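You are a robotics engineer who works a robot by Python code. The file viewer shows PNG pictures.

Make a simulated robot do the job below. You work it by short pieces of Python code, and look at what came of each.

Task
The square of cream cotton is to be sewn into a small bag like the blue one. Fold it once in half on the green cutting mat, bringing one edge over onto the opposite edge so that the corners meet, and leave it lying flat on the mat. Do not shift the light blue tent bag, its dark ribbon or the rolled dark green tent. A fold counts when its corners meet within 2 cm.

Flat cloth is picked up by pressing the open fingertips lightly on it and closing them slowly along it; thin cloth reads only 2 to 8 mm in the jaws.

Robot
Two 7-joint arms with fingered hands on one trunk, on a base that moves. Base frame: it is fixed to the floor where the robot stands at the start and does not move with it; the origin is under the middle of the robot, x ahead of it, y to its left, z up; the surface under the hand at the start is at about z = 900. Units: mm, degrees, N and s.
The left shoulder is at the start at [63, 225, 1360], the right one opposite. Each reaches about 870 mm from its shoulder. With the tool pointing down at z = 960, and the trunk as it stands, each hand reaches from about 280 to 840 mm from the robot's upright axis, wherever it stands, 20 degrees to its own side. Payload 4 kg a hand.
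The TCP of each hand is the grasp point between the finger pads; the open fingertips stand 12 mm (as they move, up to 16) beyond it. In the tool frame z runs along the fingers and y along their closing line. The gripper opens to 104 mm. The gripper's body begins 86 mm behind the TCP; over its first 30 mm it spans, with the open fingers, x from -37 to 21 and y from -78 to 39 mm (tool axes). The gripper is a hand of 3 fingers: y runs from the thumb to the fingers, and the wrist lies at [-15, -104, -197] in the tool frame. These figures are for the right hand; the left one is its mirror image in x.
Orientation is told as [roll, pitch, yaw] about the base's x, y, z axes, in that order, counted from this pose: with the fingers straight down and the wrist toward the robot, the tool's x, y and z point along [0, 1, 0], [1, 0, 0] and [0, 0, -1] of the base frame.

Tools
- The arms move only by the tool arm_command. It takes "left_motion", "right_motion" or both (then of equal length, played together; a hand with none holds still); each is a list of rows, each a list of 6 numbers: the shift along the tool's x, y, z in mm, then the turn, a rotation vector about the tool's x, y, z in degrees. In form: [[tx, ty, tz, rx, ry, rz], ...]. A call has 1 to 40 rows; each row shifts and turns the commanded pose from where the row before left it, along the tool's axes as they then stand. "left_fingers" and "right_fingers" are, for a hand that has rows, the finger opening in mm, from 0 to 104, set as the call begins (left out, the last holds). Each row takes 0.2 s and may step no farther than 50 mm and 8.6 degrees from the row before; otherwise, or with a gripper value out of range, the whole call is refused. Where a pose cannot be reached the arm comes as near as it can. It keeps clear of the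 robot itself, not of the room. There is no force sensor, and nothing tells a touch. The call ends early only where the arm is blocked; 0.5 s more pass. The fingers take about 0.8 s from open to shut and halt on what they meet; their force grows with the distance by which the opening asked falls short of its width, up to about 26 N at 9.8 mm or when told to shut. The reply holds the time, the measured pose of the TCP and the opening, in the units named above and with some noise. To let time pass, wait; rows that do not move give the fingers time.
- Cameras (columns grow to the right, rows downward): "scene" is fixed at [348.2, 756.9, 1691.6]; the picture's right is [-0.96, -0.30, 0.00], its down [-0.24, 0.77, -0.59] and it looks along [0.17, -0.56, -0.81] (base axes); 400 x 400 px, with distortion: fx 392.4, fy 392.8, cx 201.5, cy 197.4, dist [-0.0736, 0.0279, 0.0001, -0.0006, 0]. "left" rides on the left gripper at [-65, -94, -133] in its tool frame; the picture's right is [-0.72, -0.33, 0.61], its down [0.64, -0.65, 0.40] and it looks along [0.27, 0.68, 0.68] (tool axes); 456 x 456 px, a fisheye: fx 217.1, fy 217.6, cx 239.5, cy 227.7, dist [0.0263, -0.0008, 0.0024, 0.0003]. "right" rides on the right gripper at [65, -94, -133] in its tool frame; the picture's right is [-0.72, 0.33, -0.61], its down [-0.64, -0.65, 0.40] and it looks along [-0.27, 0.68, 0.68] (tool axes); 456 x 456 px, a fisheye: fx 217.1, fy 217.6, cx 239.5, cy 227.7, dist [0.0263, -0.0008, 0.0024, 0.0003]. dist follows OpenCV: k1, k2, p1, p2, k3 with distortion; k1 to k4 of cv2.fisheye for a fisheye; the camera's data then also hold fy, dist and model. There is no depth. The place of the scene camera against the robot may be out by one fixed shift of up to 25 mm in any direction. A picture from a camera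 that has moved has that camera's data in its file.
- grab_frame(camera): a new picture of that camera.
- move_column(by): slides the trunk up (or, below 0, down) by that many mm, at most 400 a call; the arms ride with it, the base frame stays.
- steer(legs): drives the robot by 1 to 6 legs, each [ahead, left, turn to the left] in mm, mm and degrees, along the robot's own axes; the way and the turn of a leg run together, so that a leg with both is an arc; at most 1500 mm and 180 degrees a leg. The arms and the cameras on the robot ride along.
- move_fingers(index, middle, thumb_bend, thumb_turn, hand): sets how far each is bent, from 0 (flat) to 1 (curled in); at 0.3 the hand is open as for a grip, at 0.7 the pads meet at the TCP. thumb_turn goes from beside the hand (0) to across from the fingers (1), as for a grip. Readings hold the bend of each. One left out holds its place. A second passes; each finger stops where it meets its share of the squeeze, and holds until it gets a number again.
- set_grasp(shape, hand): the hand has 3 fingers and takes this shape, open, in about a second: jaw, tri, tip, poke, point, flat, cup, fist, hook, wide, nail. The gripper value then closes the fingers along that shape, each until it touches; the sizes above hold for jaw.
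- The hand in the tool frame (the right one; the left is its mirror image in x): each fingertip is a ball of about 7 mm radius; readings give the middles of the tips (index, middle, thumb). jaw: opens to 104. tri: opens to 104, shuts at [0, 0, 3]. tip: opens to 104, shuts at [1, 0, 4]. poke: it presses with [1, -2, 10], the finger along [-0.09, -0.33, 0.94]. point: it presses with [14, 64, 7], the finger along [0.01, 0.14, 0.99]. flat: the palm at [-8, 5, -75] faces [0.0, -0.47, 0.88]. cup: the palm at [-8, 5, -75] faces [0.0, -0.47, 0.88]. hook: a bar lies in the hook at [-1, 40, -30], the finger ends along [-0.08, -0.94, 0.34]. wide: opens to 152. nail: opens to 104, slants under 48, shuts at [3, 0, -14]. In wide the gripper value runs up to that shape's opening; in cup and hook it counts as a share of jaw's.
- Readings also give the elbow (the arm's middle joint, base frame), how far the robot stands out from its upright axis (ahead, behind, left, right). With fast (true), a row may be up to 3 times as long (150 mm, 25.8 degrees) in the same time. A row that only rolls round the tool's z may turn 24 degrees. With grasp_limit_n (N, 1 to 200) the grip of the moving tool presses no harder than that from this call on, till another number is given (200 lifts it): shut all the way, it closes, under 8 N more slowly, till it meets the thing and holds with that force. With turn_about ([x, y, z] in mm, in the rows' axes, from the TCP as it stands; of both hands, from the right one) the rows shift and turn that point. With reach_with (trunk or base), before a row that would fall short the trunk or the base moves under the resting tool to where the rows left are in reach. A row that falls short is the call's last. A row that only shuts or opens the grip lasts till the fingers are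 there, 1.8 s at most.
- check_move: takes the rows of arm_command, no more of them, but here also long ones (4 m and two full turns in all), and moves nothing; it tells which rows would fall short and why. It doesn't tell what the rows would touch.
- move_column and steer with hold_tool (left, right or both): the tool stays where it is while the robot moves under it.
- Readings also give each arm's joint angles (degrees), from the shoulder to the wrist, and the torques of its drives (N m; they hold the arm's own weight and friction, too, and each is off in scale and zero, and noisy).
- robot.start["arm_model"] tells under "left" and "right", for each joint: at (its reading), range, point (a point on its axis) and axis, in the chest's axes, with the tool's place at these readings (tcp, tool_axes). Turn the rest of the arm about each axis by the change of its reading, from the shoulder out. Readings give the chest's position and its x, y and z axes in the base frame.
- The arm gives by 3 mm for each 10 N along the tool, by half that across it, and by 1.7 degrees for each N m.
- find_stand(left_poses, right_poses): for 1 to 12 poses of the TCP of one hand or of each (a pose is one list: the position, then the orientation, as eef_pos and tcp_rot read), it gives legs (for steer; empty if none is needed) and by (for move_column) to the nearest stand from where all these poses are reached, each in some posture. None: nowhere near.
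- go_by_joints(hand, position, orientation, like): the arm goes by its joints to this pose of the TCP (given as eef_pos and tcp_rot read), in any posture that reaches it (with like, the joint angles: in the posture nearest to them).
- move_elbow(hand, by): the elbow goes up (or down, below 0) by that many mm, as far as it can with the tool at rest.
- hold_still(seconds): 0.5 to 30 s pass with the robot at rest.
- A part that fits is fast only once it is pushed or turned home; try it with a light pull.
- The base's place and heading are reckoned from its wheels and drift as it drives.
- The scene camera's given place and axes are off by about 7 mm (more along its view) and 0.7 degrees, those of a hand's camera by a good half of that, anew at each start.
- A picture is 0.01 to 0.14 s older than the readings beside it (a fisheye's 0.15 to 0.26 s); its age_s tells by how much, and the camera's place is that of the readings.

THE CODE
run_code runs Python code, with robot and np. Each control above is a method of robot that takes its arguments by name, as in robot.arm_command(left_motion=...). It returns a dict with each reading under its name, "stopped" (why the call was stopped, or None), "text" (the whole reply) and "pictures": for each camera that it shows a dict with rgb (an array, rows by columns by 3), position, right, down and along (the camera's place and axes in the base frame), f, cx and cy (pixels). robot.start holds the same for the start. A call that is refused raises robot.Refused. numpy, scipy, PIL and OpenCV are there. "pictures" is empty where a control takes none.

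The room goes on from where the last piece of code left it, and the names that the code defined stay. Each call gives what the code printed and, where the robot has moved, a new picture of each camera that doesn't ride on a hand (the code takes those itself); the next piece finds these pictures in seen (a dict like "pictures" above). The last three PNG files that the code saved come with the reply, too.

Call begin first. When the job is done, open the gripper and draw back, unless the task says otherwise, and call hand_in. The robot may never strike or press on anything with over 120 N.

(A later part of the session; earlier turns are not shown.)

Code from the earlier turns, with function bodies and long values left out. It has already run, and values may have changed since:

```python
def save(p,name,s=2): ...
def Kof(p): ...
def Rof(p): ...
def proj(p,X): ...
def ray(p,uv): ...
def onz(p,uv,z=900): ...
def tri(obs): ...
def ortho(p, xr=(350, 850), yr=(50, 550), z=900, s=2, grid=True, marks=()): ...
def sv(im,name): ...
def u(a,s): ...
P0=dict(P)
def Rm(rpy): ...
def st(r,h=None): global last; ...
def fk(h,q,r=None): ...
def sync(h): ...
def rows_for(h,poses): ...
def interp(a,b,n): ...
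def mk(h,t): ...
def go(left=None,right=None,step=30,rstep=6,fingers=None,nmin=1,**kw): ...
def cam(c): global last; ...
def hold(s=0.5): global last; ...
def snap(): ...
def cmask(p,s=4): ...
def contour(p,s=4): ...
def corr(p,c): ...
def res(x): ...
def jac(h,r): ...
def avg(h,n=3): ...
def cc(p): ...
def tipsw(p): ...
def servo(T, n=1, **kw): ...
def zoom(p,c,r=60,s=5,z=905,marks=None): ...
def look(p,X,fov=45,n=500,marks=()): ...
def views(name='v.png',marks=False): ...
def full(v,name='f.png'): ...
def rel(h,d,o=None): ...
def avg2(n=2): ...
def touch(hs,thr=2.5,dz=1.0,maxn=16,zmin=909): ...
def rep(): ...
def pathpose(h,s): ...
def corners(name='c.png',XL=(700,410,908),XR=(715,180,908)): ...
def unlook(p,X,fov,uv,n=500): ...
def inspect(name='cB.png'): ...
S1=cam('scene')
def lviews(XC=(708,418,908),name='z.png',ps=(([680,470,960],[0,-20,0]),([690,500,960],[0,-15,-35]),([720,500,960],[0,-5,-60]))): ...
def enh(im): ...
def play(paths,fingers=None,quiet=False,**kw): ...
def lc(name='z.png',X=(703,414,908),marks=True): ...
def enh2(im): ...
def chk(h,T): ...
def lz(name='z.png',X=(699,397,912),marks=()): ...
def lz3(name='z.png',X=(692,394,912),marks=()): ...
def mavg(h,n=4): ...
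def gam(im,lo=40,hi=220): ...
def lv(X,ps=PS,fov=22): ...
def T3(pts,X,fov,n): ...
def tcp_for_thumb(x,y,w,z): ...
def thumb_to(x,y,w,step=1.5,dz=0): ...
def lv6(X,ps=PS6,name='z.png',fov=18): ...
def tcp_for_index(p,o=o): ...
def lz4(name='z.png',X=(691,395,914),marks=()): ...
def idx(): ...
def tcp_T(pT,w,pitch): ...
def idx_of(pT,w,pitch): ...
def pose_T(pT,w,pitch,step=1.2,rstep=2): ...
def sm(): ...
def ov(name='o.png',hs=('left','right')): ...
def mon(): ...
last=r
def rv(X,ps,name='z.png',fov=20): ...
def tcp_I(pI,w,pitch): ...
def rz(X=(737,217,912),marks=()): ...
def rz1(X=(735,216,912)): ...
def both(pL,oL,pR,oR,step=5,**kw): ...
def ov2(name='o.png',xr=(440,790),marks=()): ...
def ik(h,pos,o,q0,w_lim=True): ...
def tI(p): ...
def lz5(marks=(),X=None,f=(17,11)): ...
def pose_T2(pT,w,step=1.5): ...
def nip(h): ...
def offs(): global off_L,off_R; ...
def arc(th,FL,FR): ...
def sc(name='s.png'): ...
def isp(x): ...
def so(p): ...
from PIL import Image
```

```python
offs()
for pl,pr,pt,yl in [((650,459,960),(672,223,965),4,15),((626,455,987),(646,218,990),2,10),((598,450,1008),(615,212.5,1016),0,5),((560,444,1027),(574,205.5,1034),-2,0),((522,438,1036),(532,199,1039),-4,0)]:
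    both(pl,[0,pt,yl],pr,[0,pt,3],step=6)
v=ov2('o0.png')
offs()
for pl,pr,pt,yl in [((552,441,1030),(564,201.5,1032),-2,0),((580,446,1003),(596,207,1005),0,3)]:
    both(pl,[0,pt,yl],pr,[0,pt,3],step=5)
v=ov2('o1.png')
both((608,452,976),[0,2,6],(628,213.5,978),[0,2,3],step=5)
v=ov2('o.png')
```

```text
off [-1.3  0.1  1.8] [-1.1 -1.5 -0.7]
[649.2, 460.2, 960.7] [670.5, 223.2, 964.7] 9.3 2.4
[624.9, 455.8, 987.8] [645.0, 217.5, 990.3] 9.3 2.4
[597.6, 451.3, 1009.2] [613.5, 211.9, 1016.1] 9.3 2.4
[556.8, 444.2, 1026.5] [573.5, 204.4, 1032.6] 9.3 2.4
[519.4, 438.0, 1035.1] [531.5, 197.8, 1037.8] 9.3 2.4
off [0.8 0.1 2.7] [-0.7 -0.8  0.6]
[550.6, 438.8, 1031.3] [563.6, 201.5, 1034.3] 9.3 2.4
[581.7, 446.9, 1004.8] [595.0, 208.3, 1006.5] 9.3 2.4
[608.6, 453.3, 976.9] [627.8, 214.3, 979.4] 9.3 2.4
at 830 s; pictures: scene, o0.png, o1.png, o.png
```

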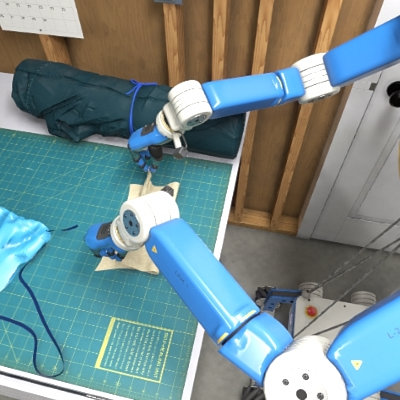

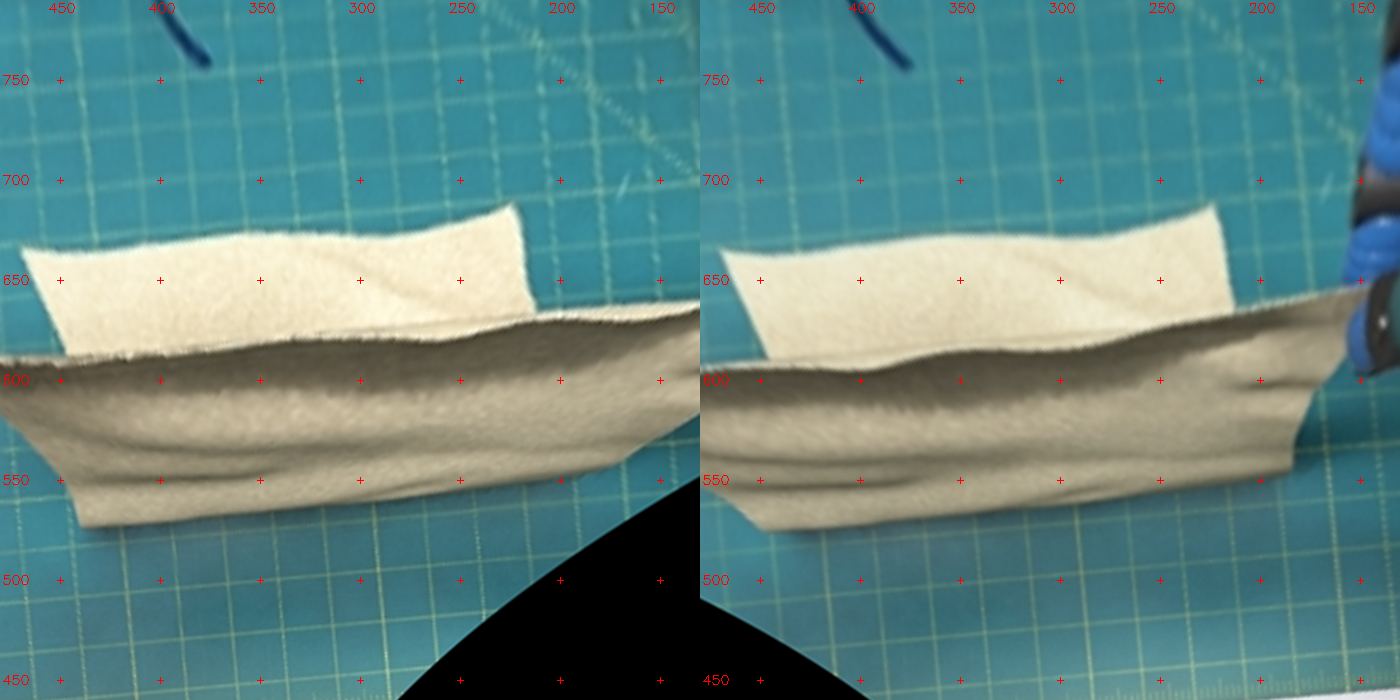

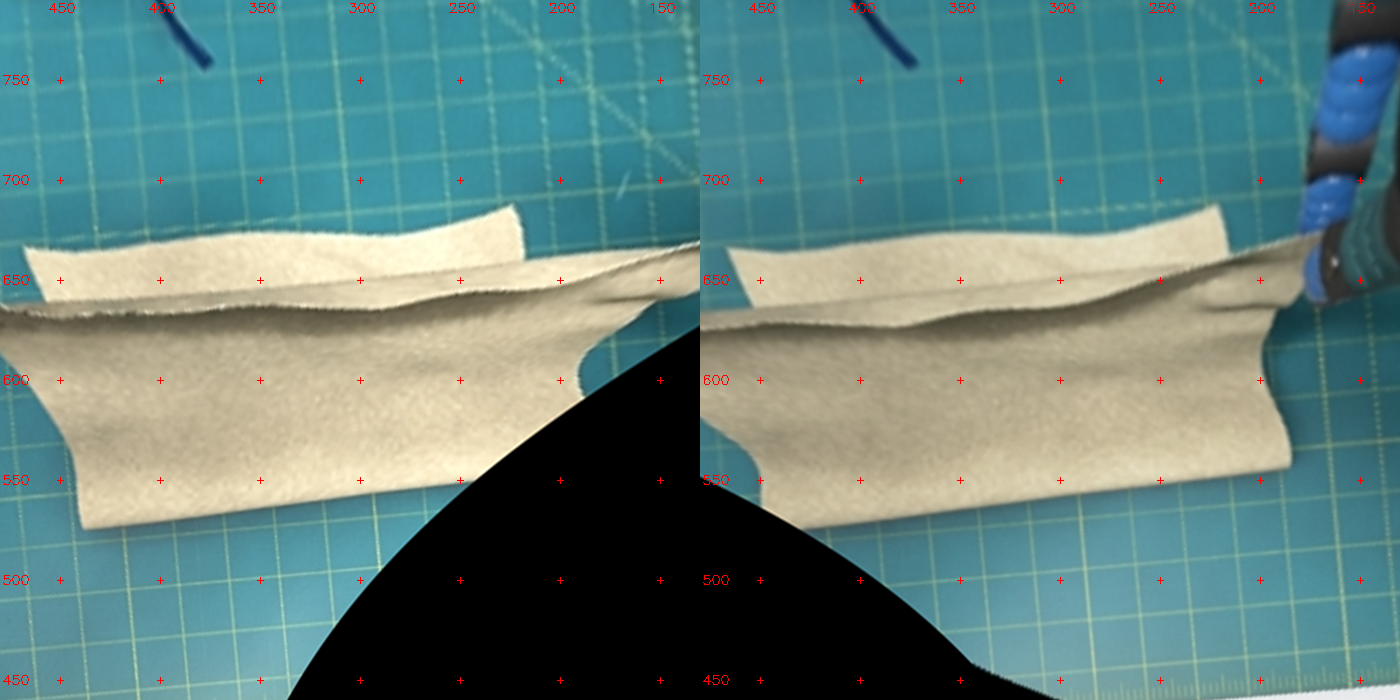

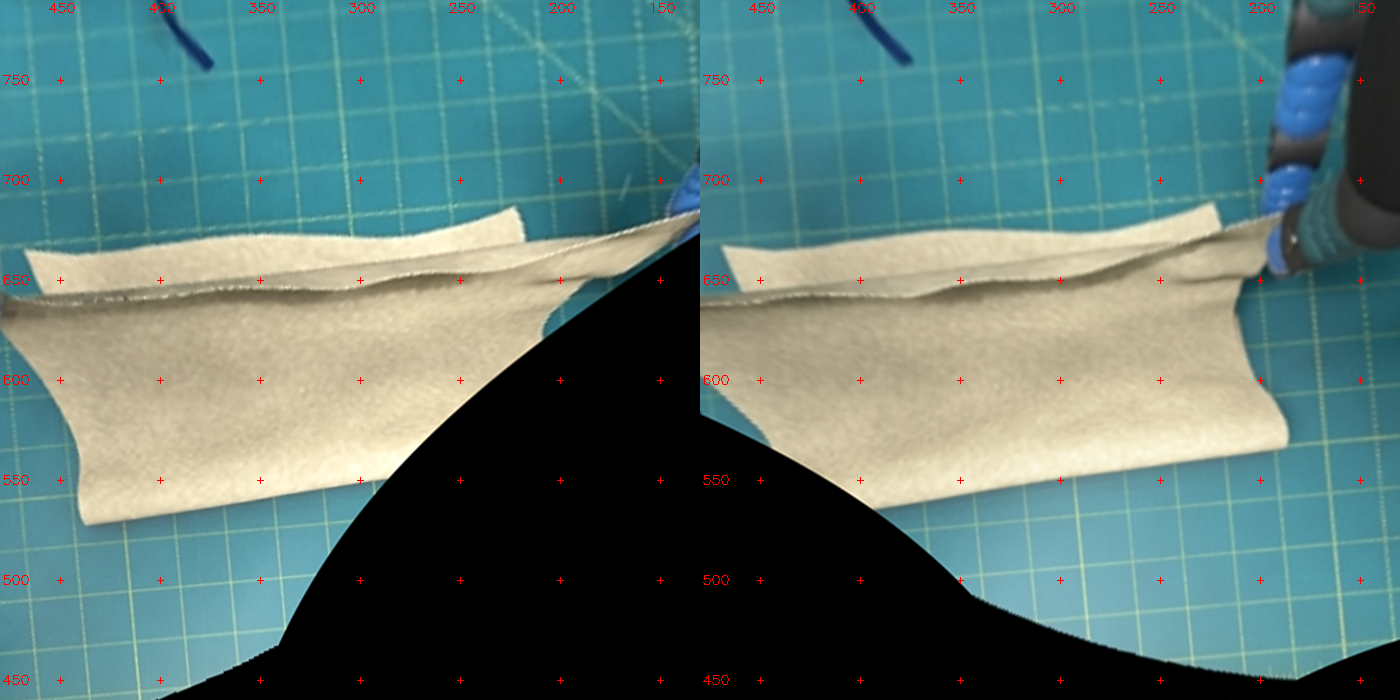

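```python
offs()
both((610,445,980),[0,2,6],(626,205.5,984),[0,2,3],step=2)
v=ov2('o1.png')
both((611,438,980),[0,2,6],(626,198.5,984),[0,2,3],step=2)
v=ov2('o.png')
```

```text
off [ 0.5 -1.2  1.5] [-0.2 -1.2 -1.1]
[610.4, 443.7, 980.4] [626.0, 203.7, 983.9] 9.3 2.4
[610.3, 436.9, 980.7] [626.4, 197.9, 983.4] 9.3 2.4
at 836 s; pictures: scene, o1.png, o.png
```

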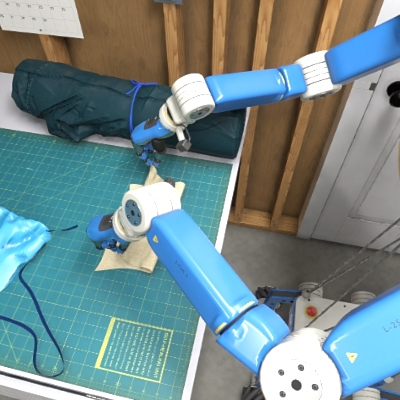

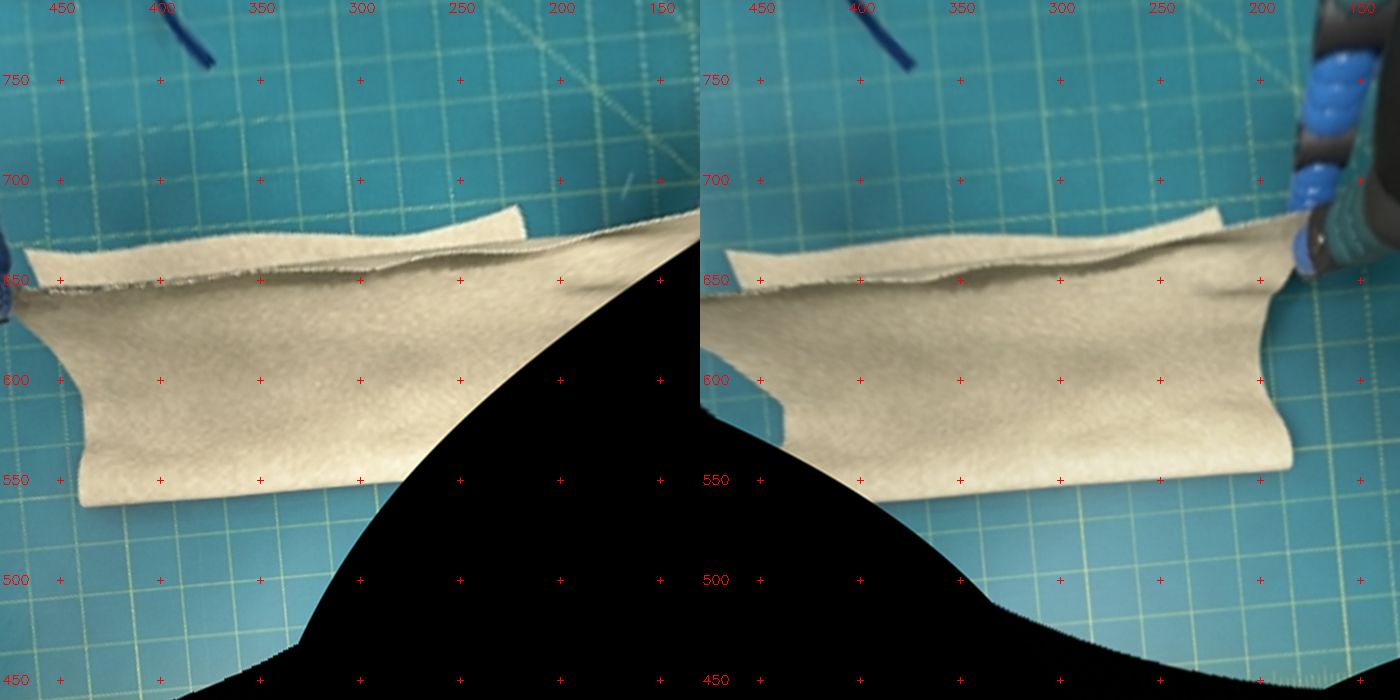

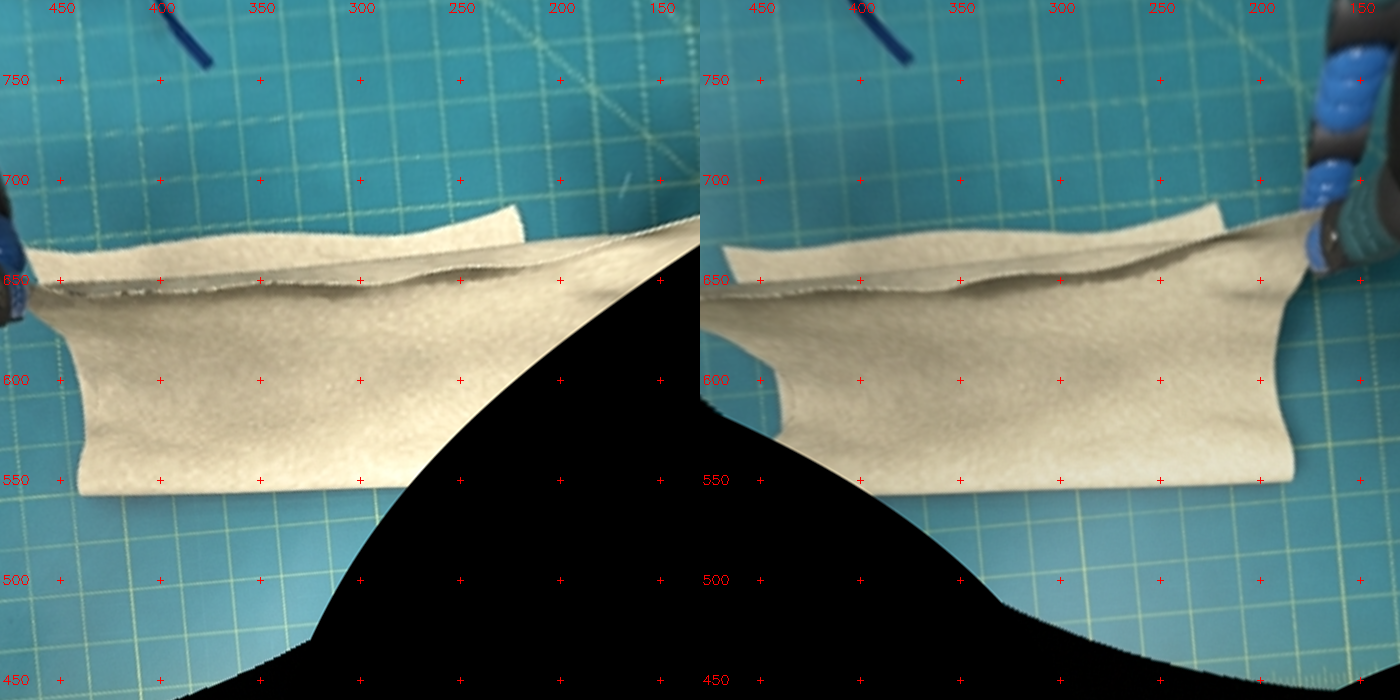

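```python
FL=np.array([666,468.]); FR=np.array([688,222.])
offs()
both((609,446,978),[0,2,8],(627,207,982),[0,2,3],step=2)
v=ov2('o1.png')
both((630,451,955),[0,4,15],(654,213.5,960),[0,4,1],step=3)
v=ov2('o.png')
```

```text
off [0.8 0.9 0.3] [-0.8 -0.7 -0.4]
[608.6, 447.1, 976.8] [626.8, 206.9, 983.3] 9.3 2.4
[631.4, 451.7, 954.3] [654.1, 214.2, 960.6] 9.3 2.4
at 843 s; pictures: scene, o1.png, o.png
```

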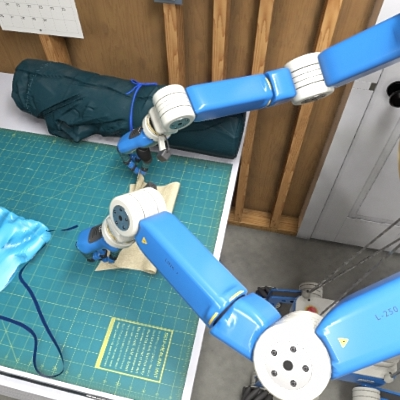

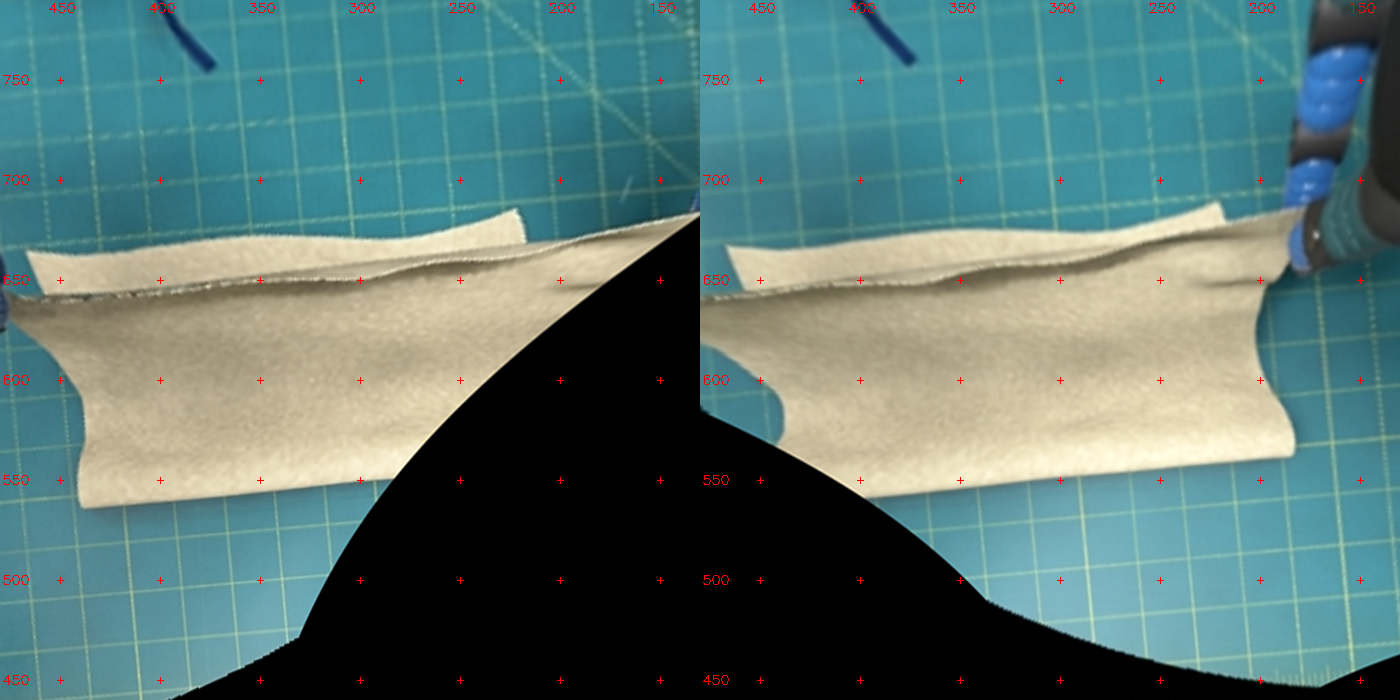

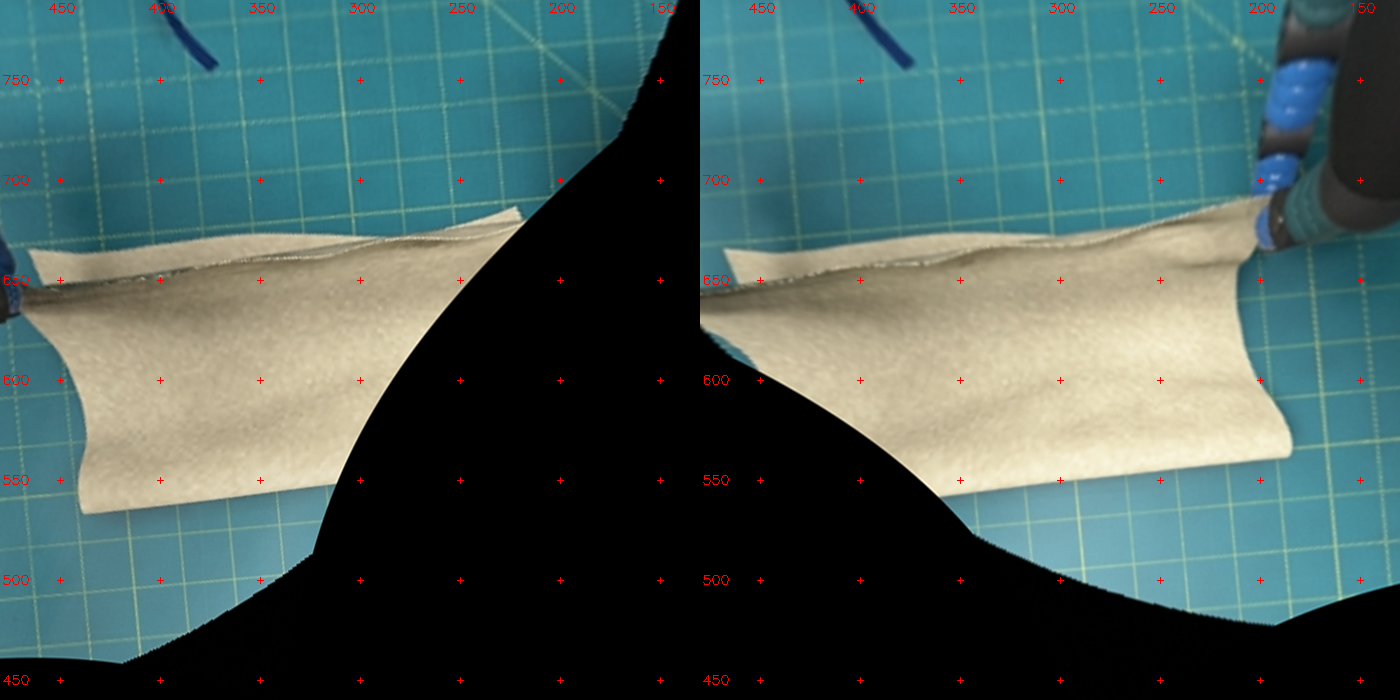

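```python
offs()
both((637,449.5,950),[0,4,20],(660,214.5,955),[0,4,-2],step=2)
both((648,452,935),[0,5,22],(675,217.5,939),[0,5,-5],step=3)
v=ov2('o.png'); v=views(); sc()
```

```text
off [-0.4  0.2  1.1] [-0.9 -1.5 -1.3]
[636.8, 449.9, 949.6] [661.5, 213.7, 956.2] 9.3 2.4
[648.9, 450.6, 934.3] [676.0, 217.3, 940.1] 9.3 2.4
at 849 s; pictures: scene, o.png, v.png, s.png
```

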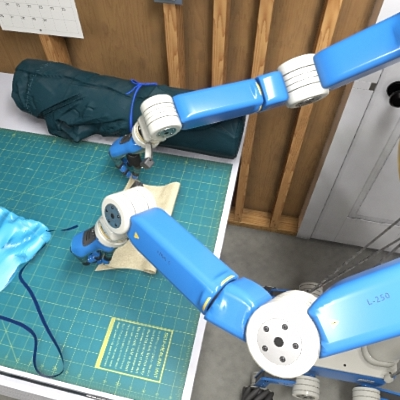

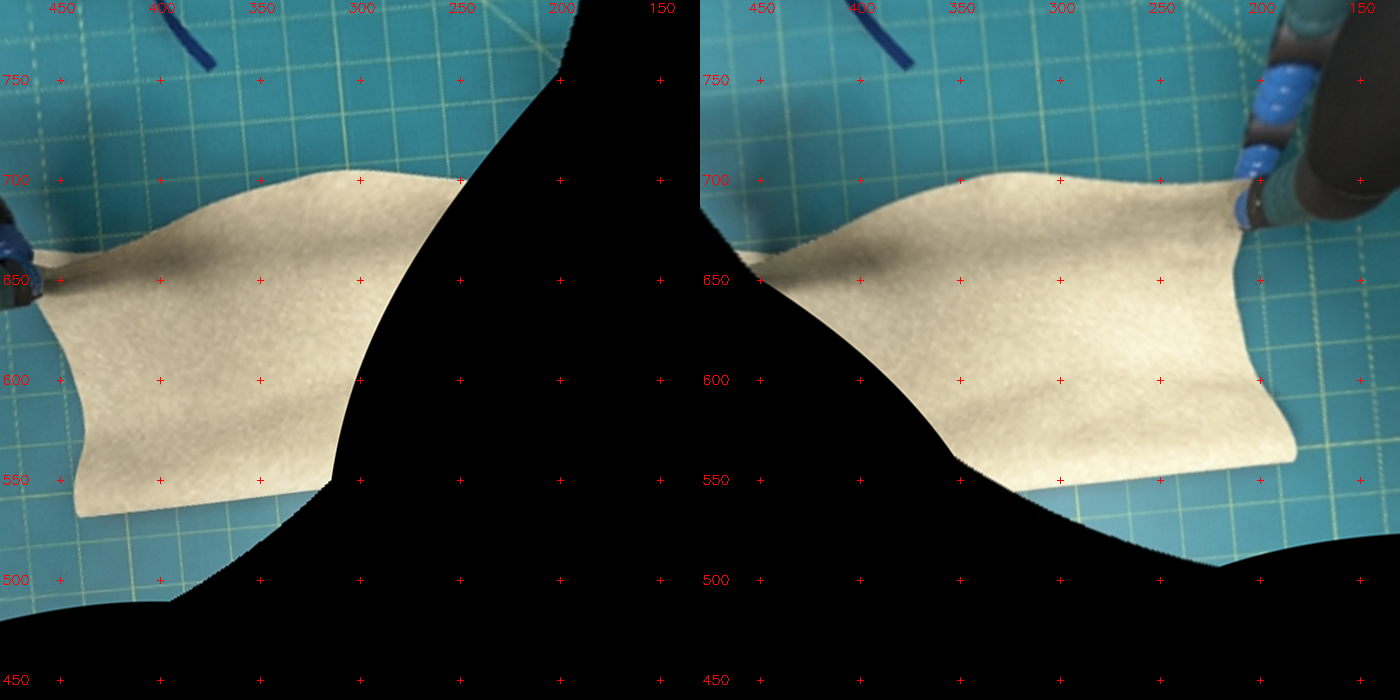

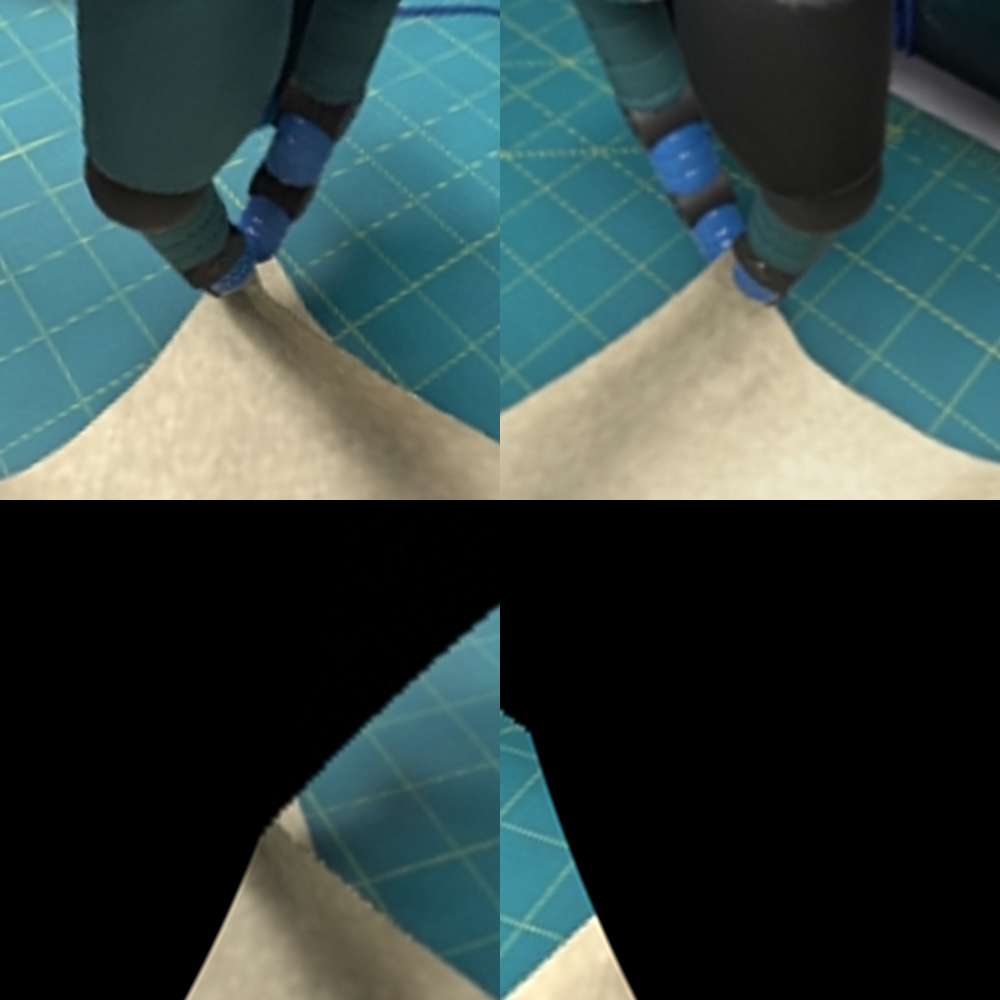

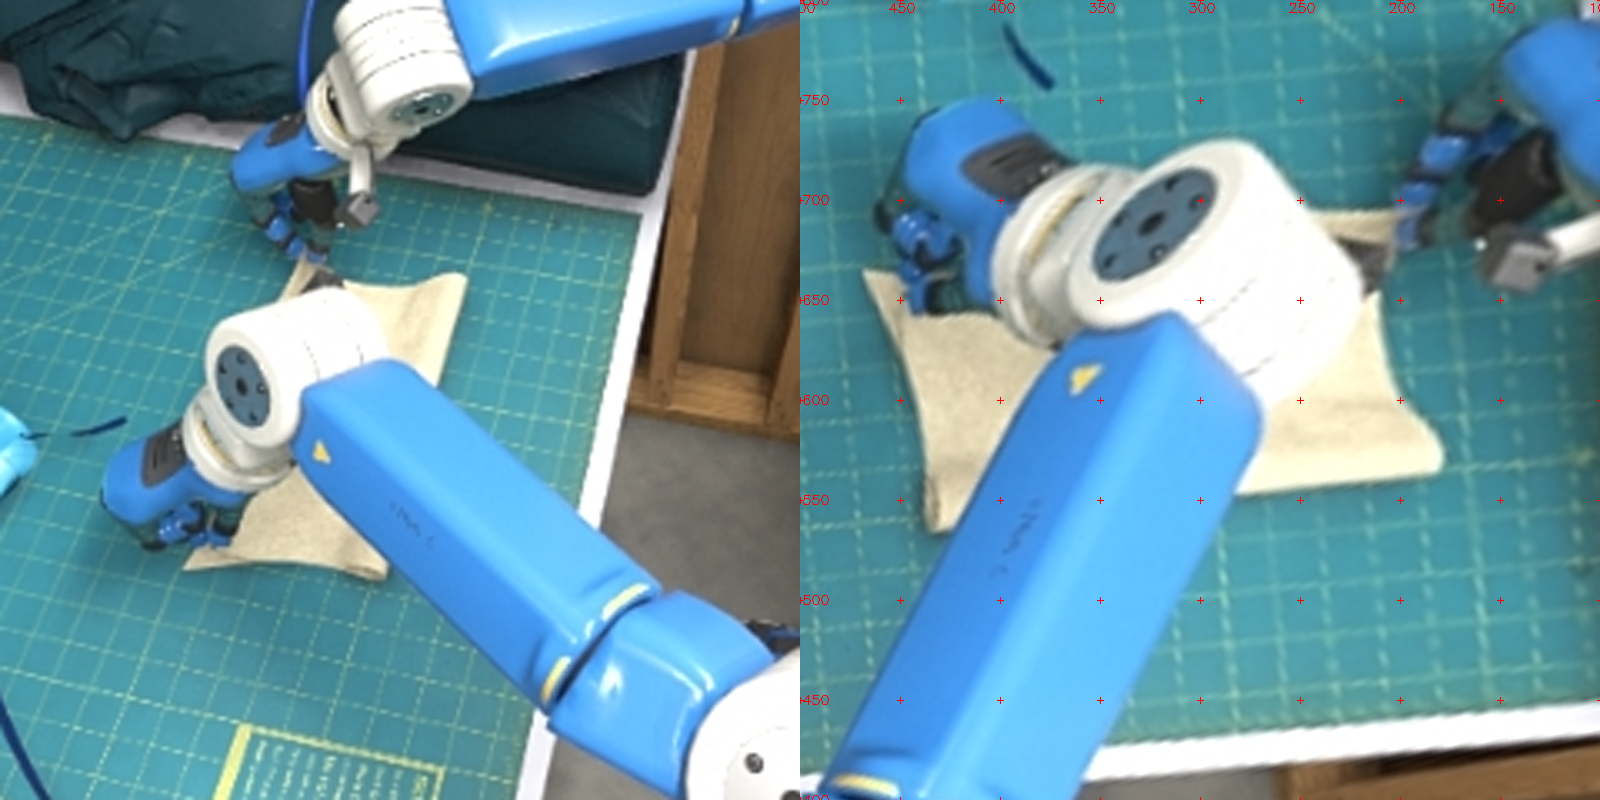

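```python
offs()
both((654,456,927),[0,5,24],(683,219.5,930),[0,5,-8],step=2)
both((657,458,920),[0,5,26],(688,221,921),[0,5,-10],step=2)
v=ov2('o.png'); v=views(); sc(); print(tipsw(v['left']).round(1),tipsw(v['right']).round(1))
```

```text
off [-1.3  1.6  1.8] [-2.1 -1.6 -2.4]
[653.6, 457.8, 926.4] [683.5, 220.4, 929.4] 9.3 2.4
[655.3, 459.0, 921.0] [689.0, 221.8, 920.2] 9.3 2.4
[[661.4 460.6 918.5]
 [654.1 469.1 979.6]
 [649.2 455.3 920.8]] [[696.8 222.2 915.7]
 [687.5 212.9 968.3]
 [682.3 223.  918.6]]
at 854 s; pictures: scene, o.png, v.png, s.png
```

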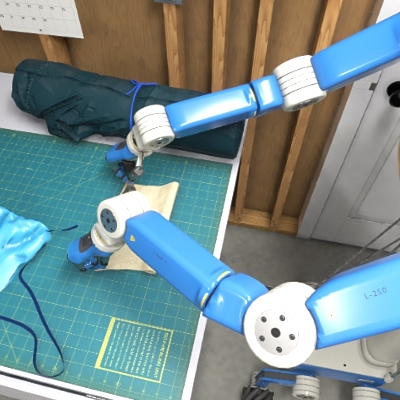

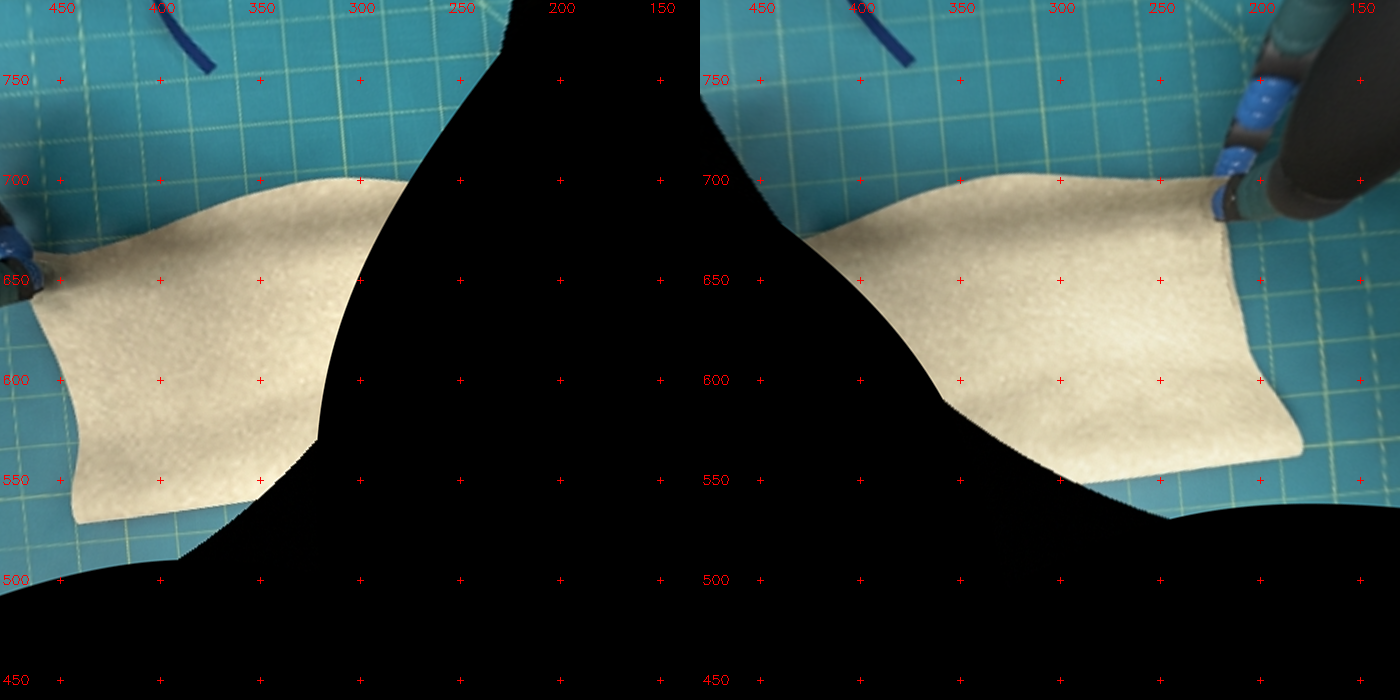

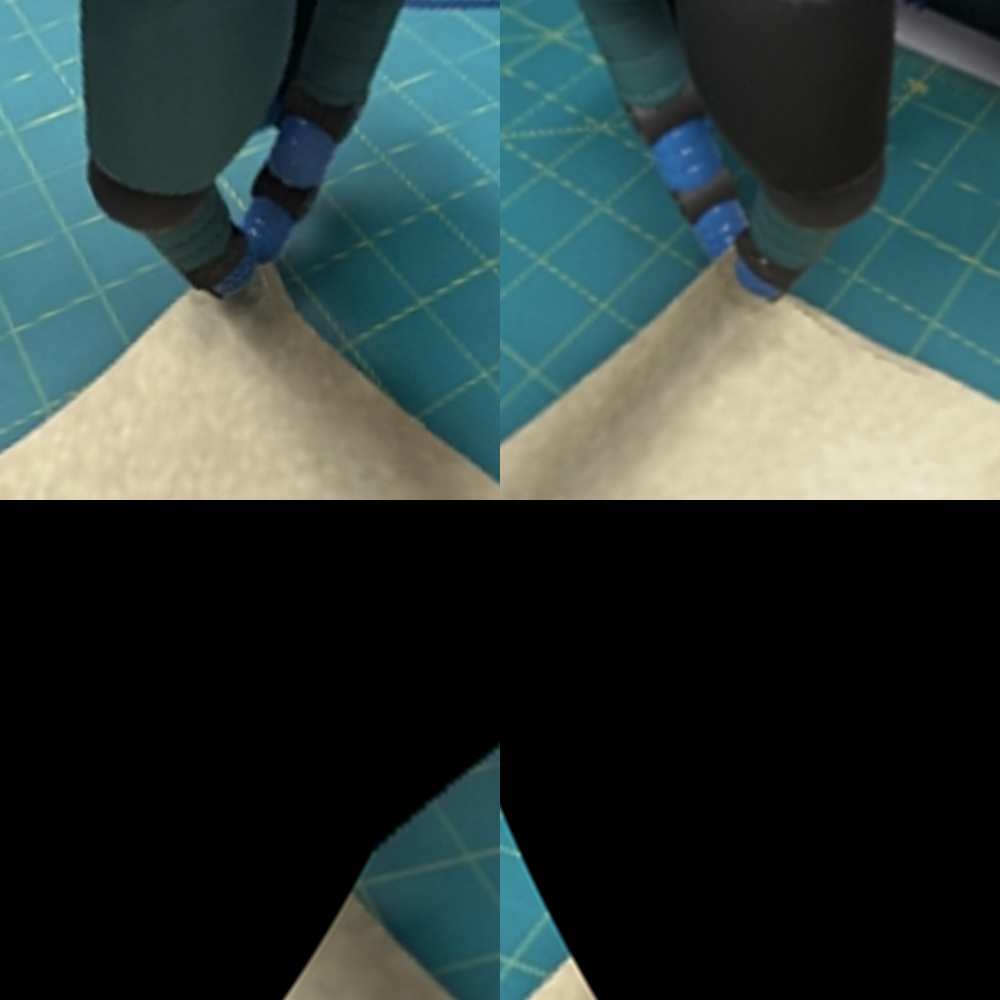

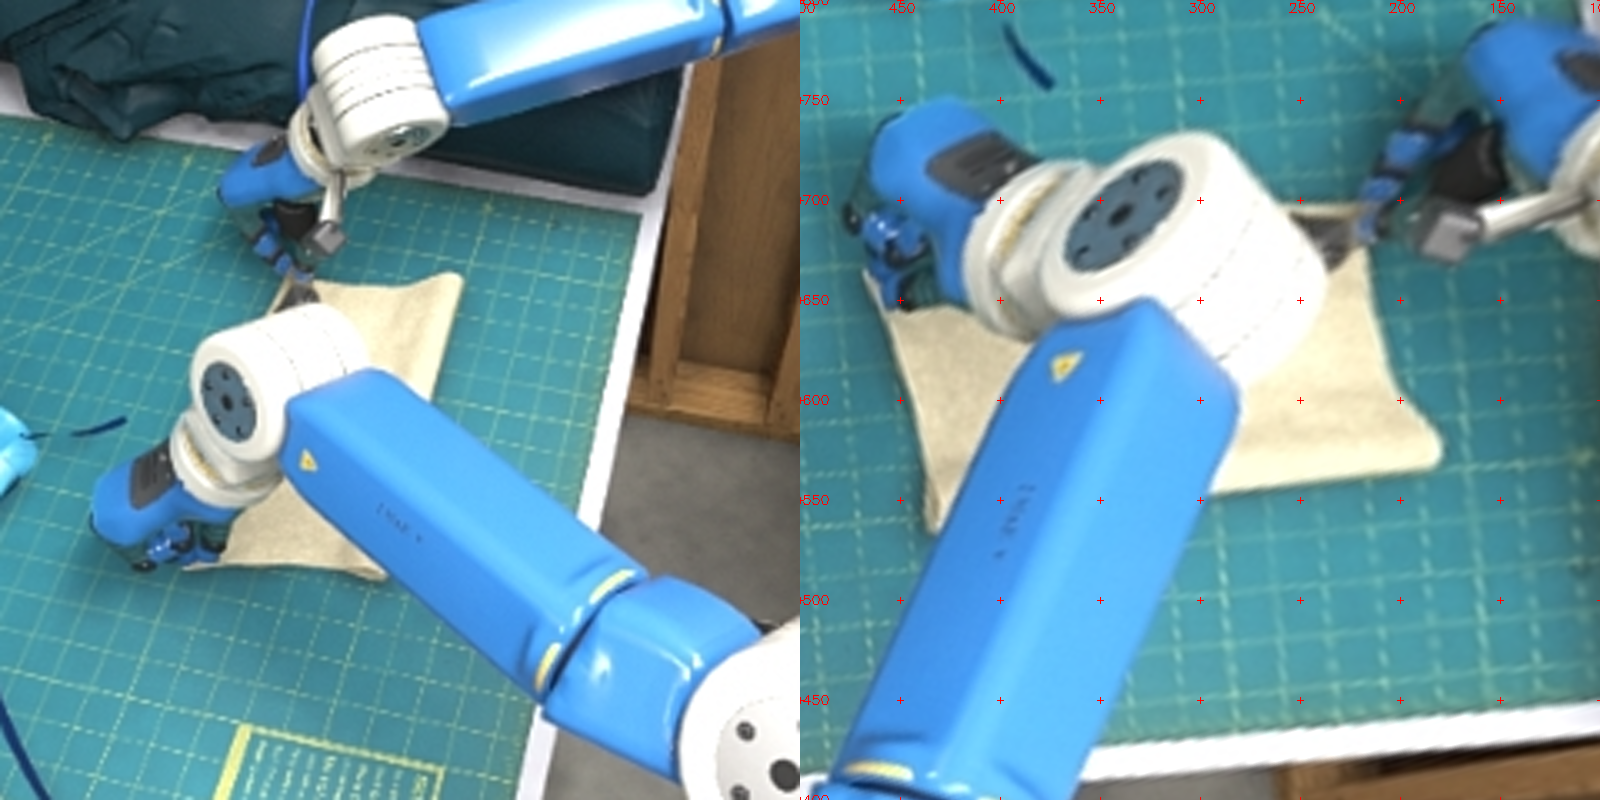

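```python
go(right=rel('right',[0,0,1.5]),fingers={'right':18},nmin=4)
print(np.round(last['right_fingertips'],1))
v=views('v0.png')
go(right=rel('right',[0,0,7]),fingers={'right':36},nmin=4)
go(right=rel('right',[0,0,25]),step=6)
hold(); v=views('v.png'); v=ov2('o.png')
```

```text
right t 856.5 [687.6, 222.4, 923.6] [0.0, 4.5, -9.7] err [1.7 3.  3.5] w 16.8
[[ -0.1  16.5   3.2]
 [ -8.5  -3.2 -47.7]
 [ -0.1 -17.3   3.2]]
  right t 857.7 [688.5, 219.4, 928.2] [0.0, 4.5, -9.7] err [ 2.6 -0.   1.1] w 33.8
  right t 859.0 [685.8, 219.5, 953.4] [0.1, 4.5, -9.7] err [-0.1  0.1  1.3] w 33.8
at 860 s; pictures: scene, v0.png, v.png, o.png
```

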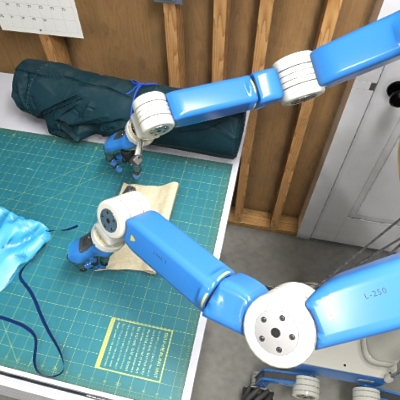

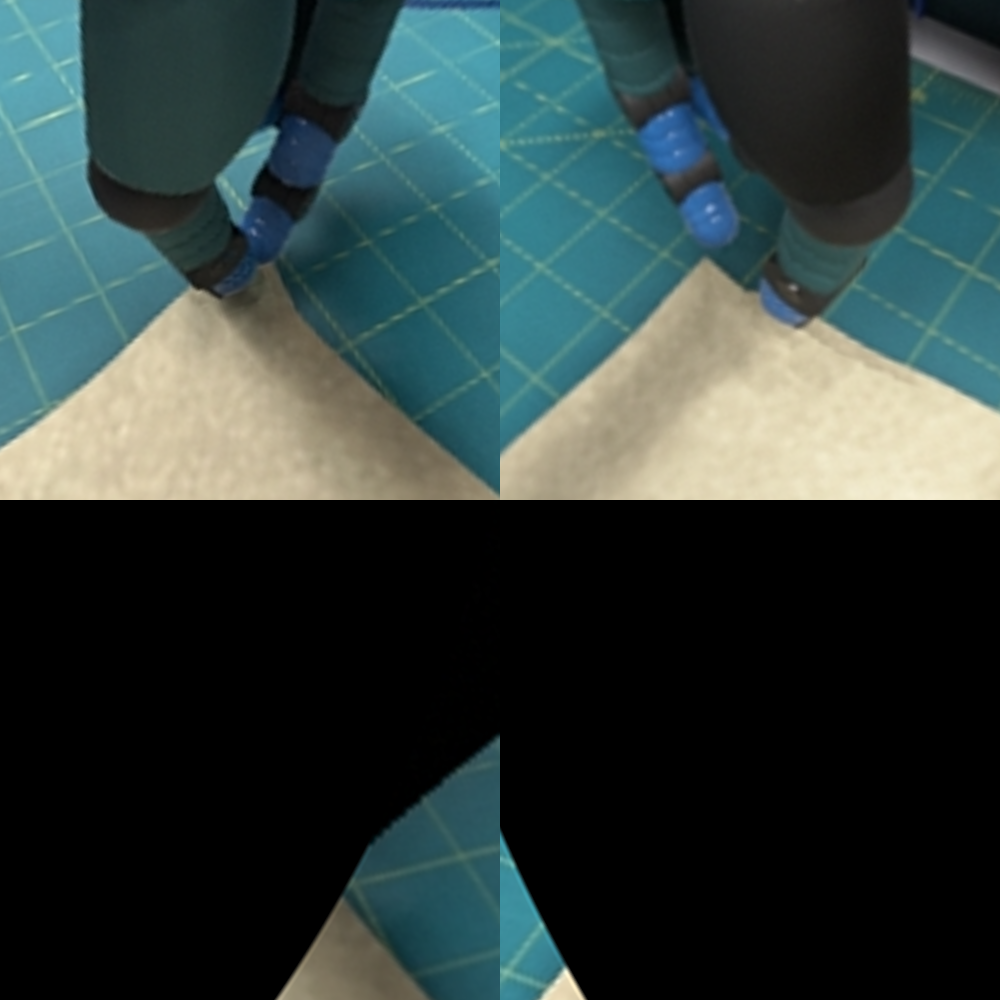

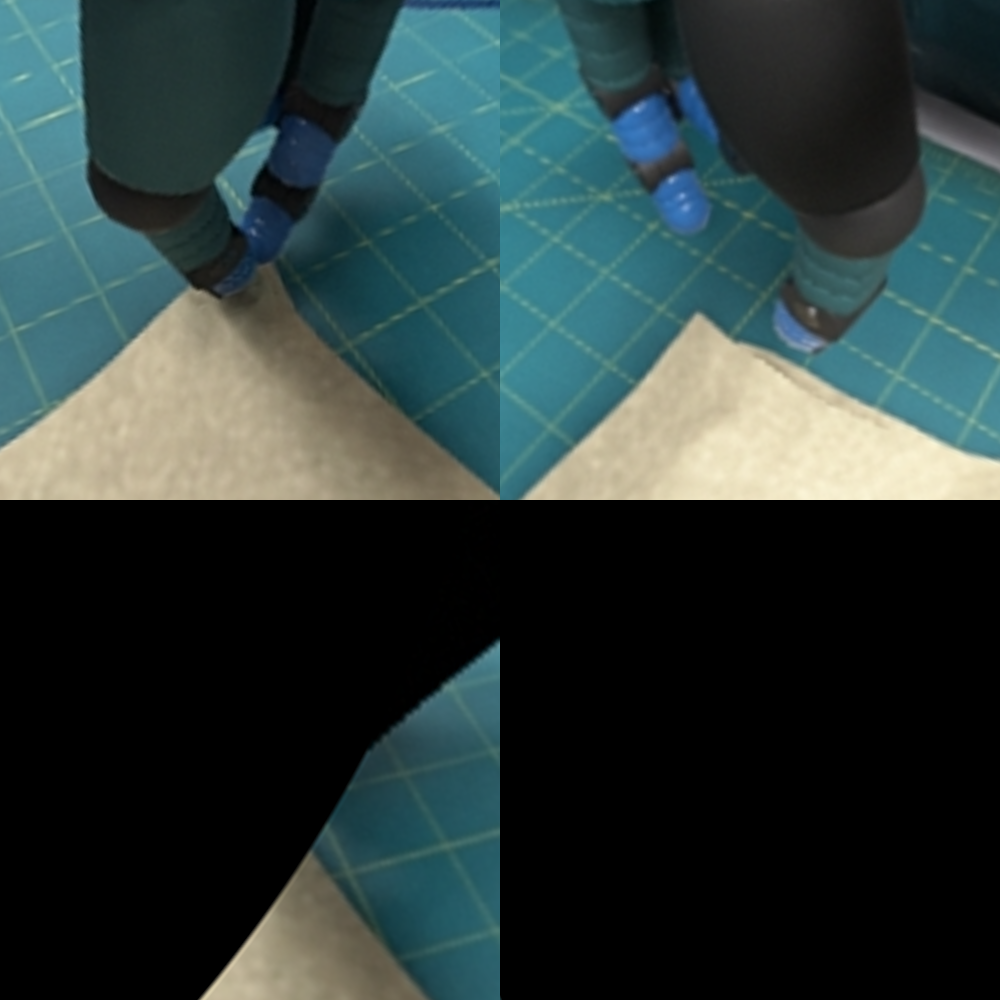

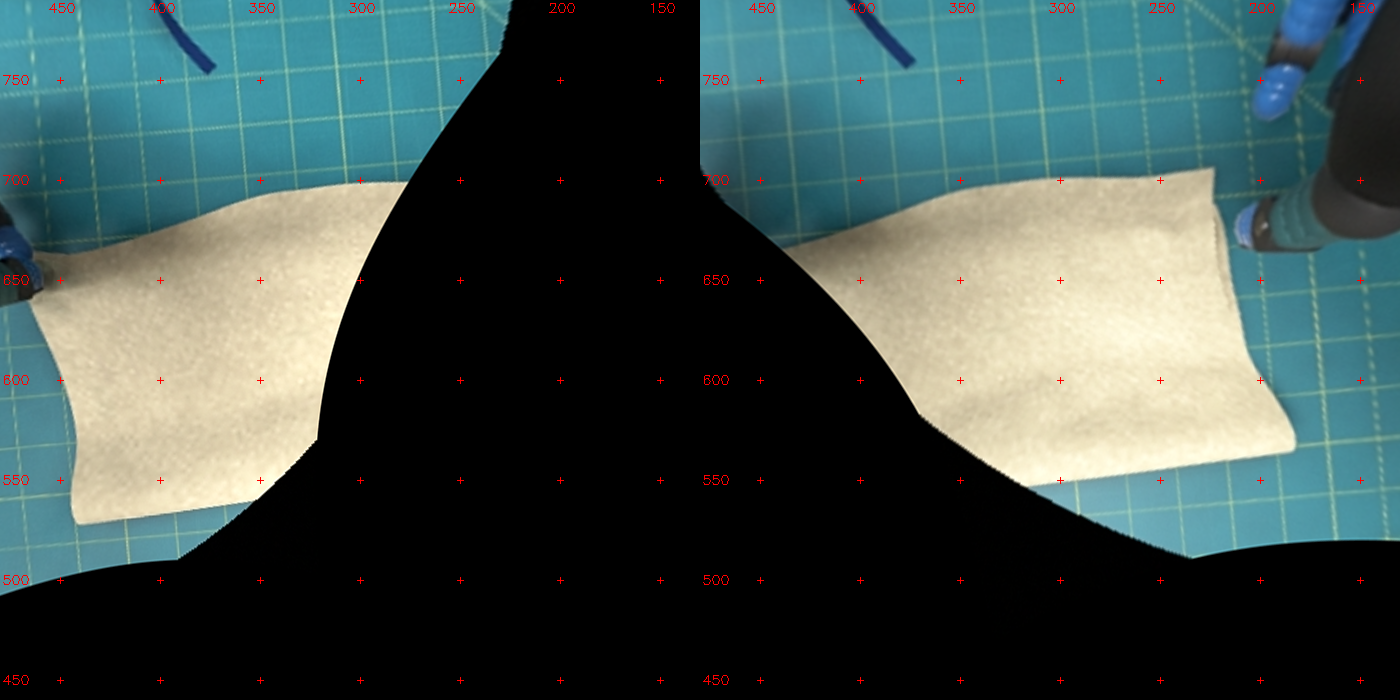

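```python
print(cc(v['right'])['position'])
```

```text
[ 618.33365248  297.31916189 1094.47394686]
at 860 s; pictures: none, as the robot has not moved
```

```python
XR=np.array([696,223,906.])
w0=mavg('right')
go(right=rel('right',[0,0,15]),step=10,quiet=True)
WR=rv(XR,[((735,240,965),[0,0,20]),((720,250,955),[0,-25,60]),((735,215,945),[0,-32,0])],fov=18)
WR=[w0]+WR
sv(np.hstack([gam(look(p,XR,18,500),60,250) for p in WR]),'z.png')
```

```text
[[624.0, 272.0, 1098.0], [594.0, 160.0, 1037.0], [587.0, 283.0, 1009.0]]
at 872 s; pictures: scene, z.png
```

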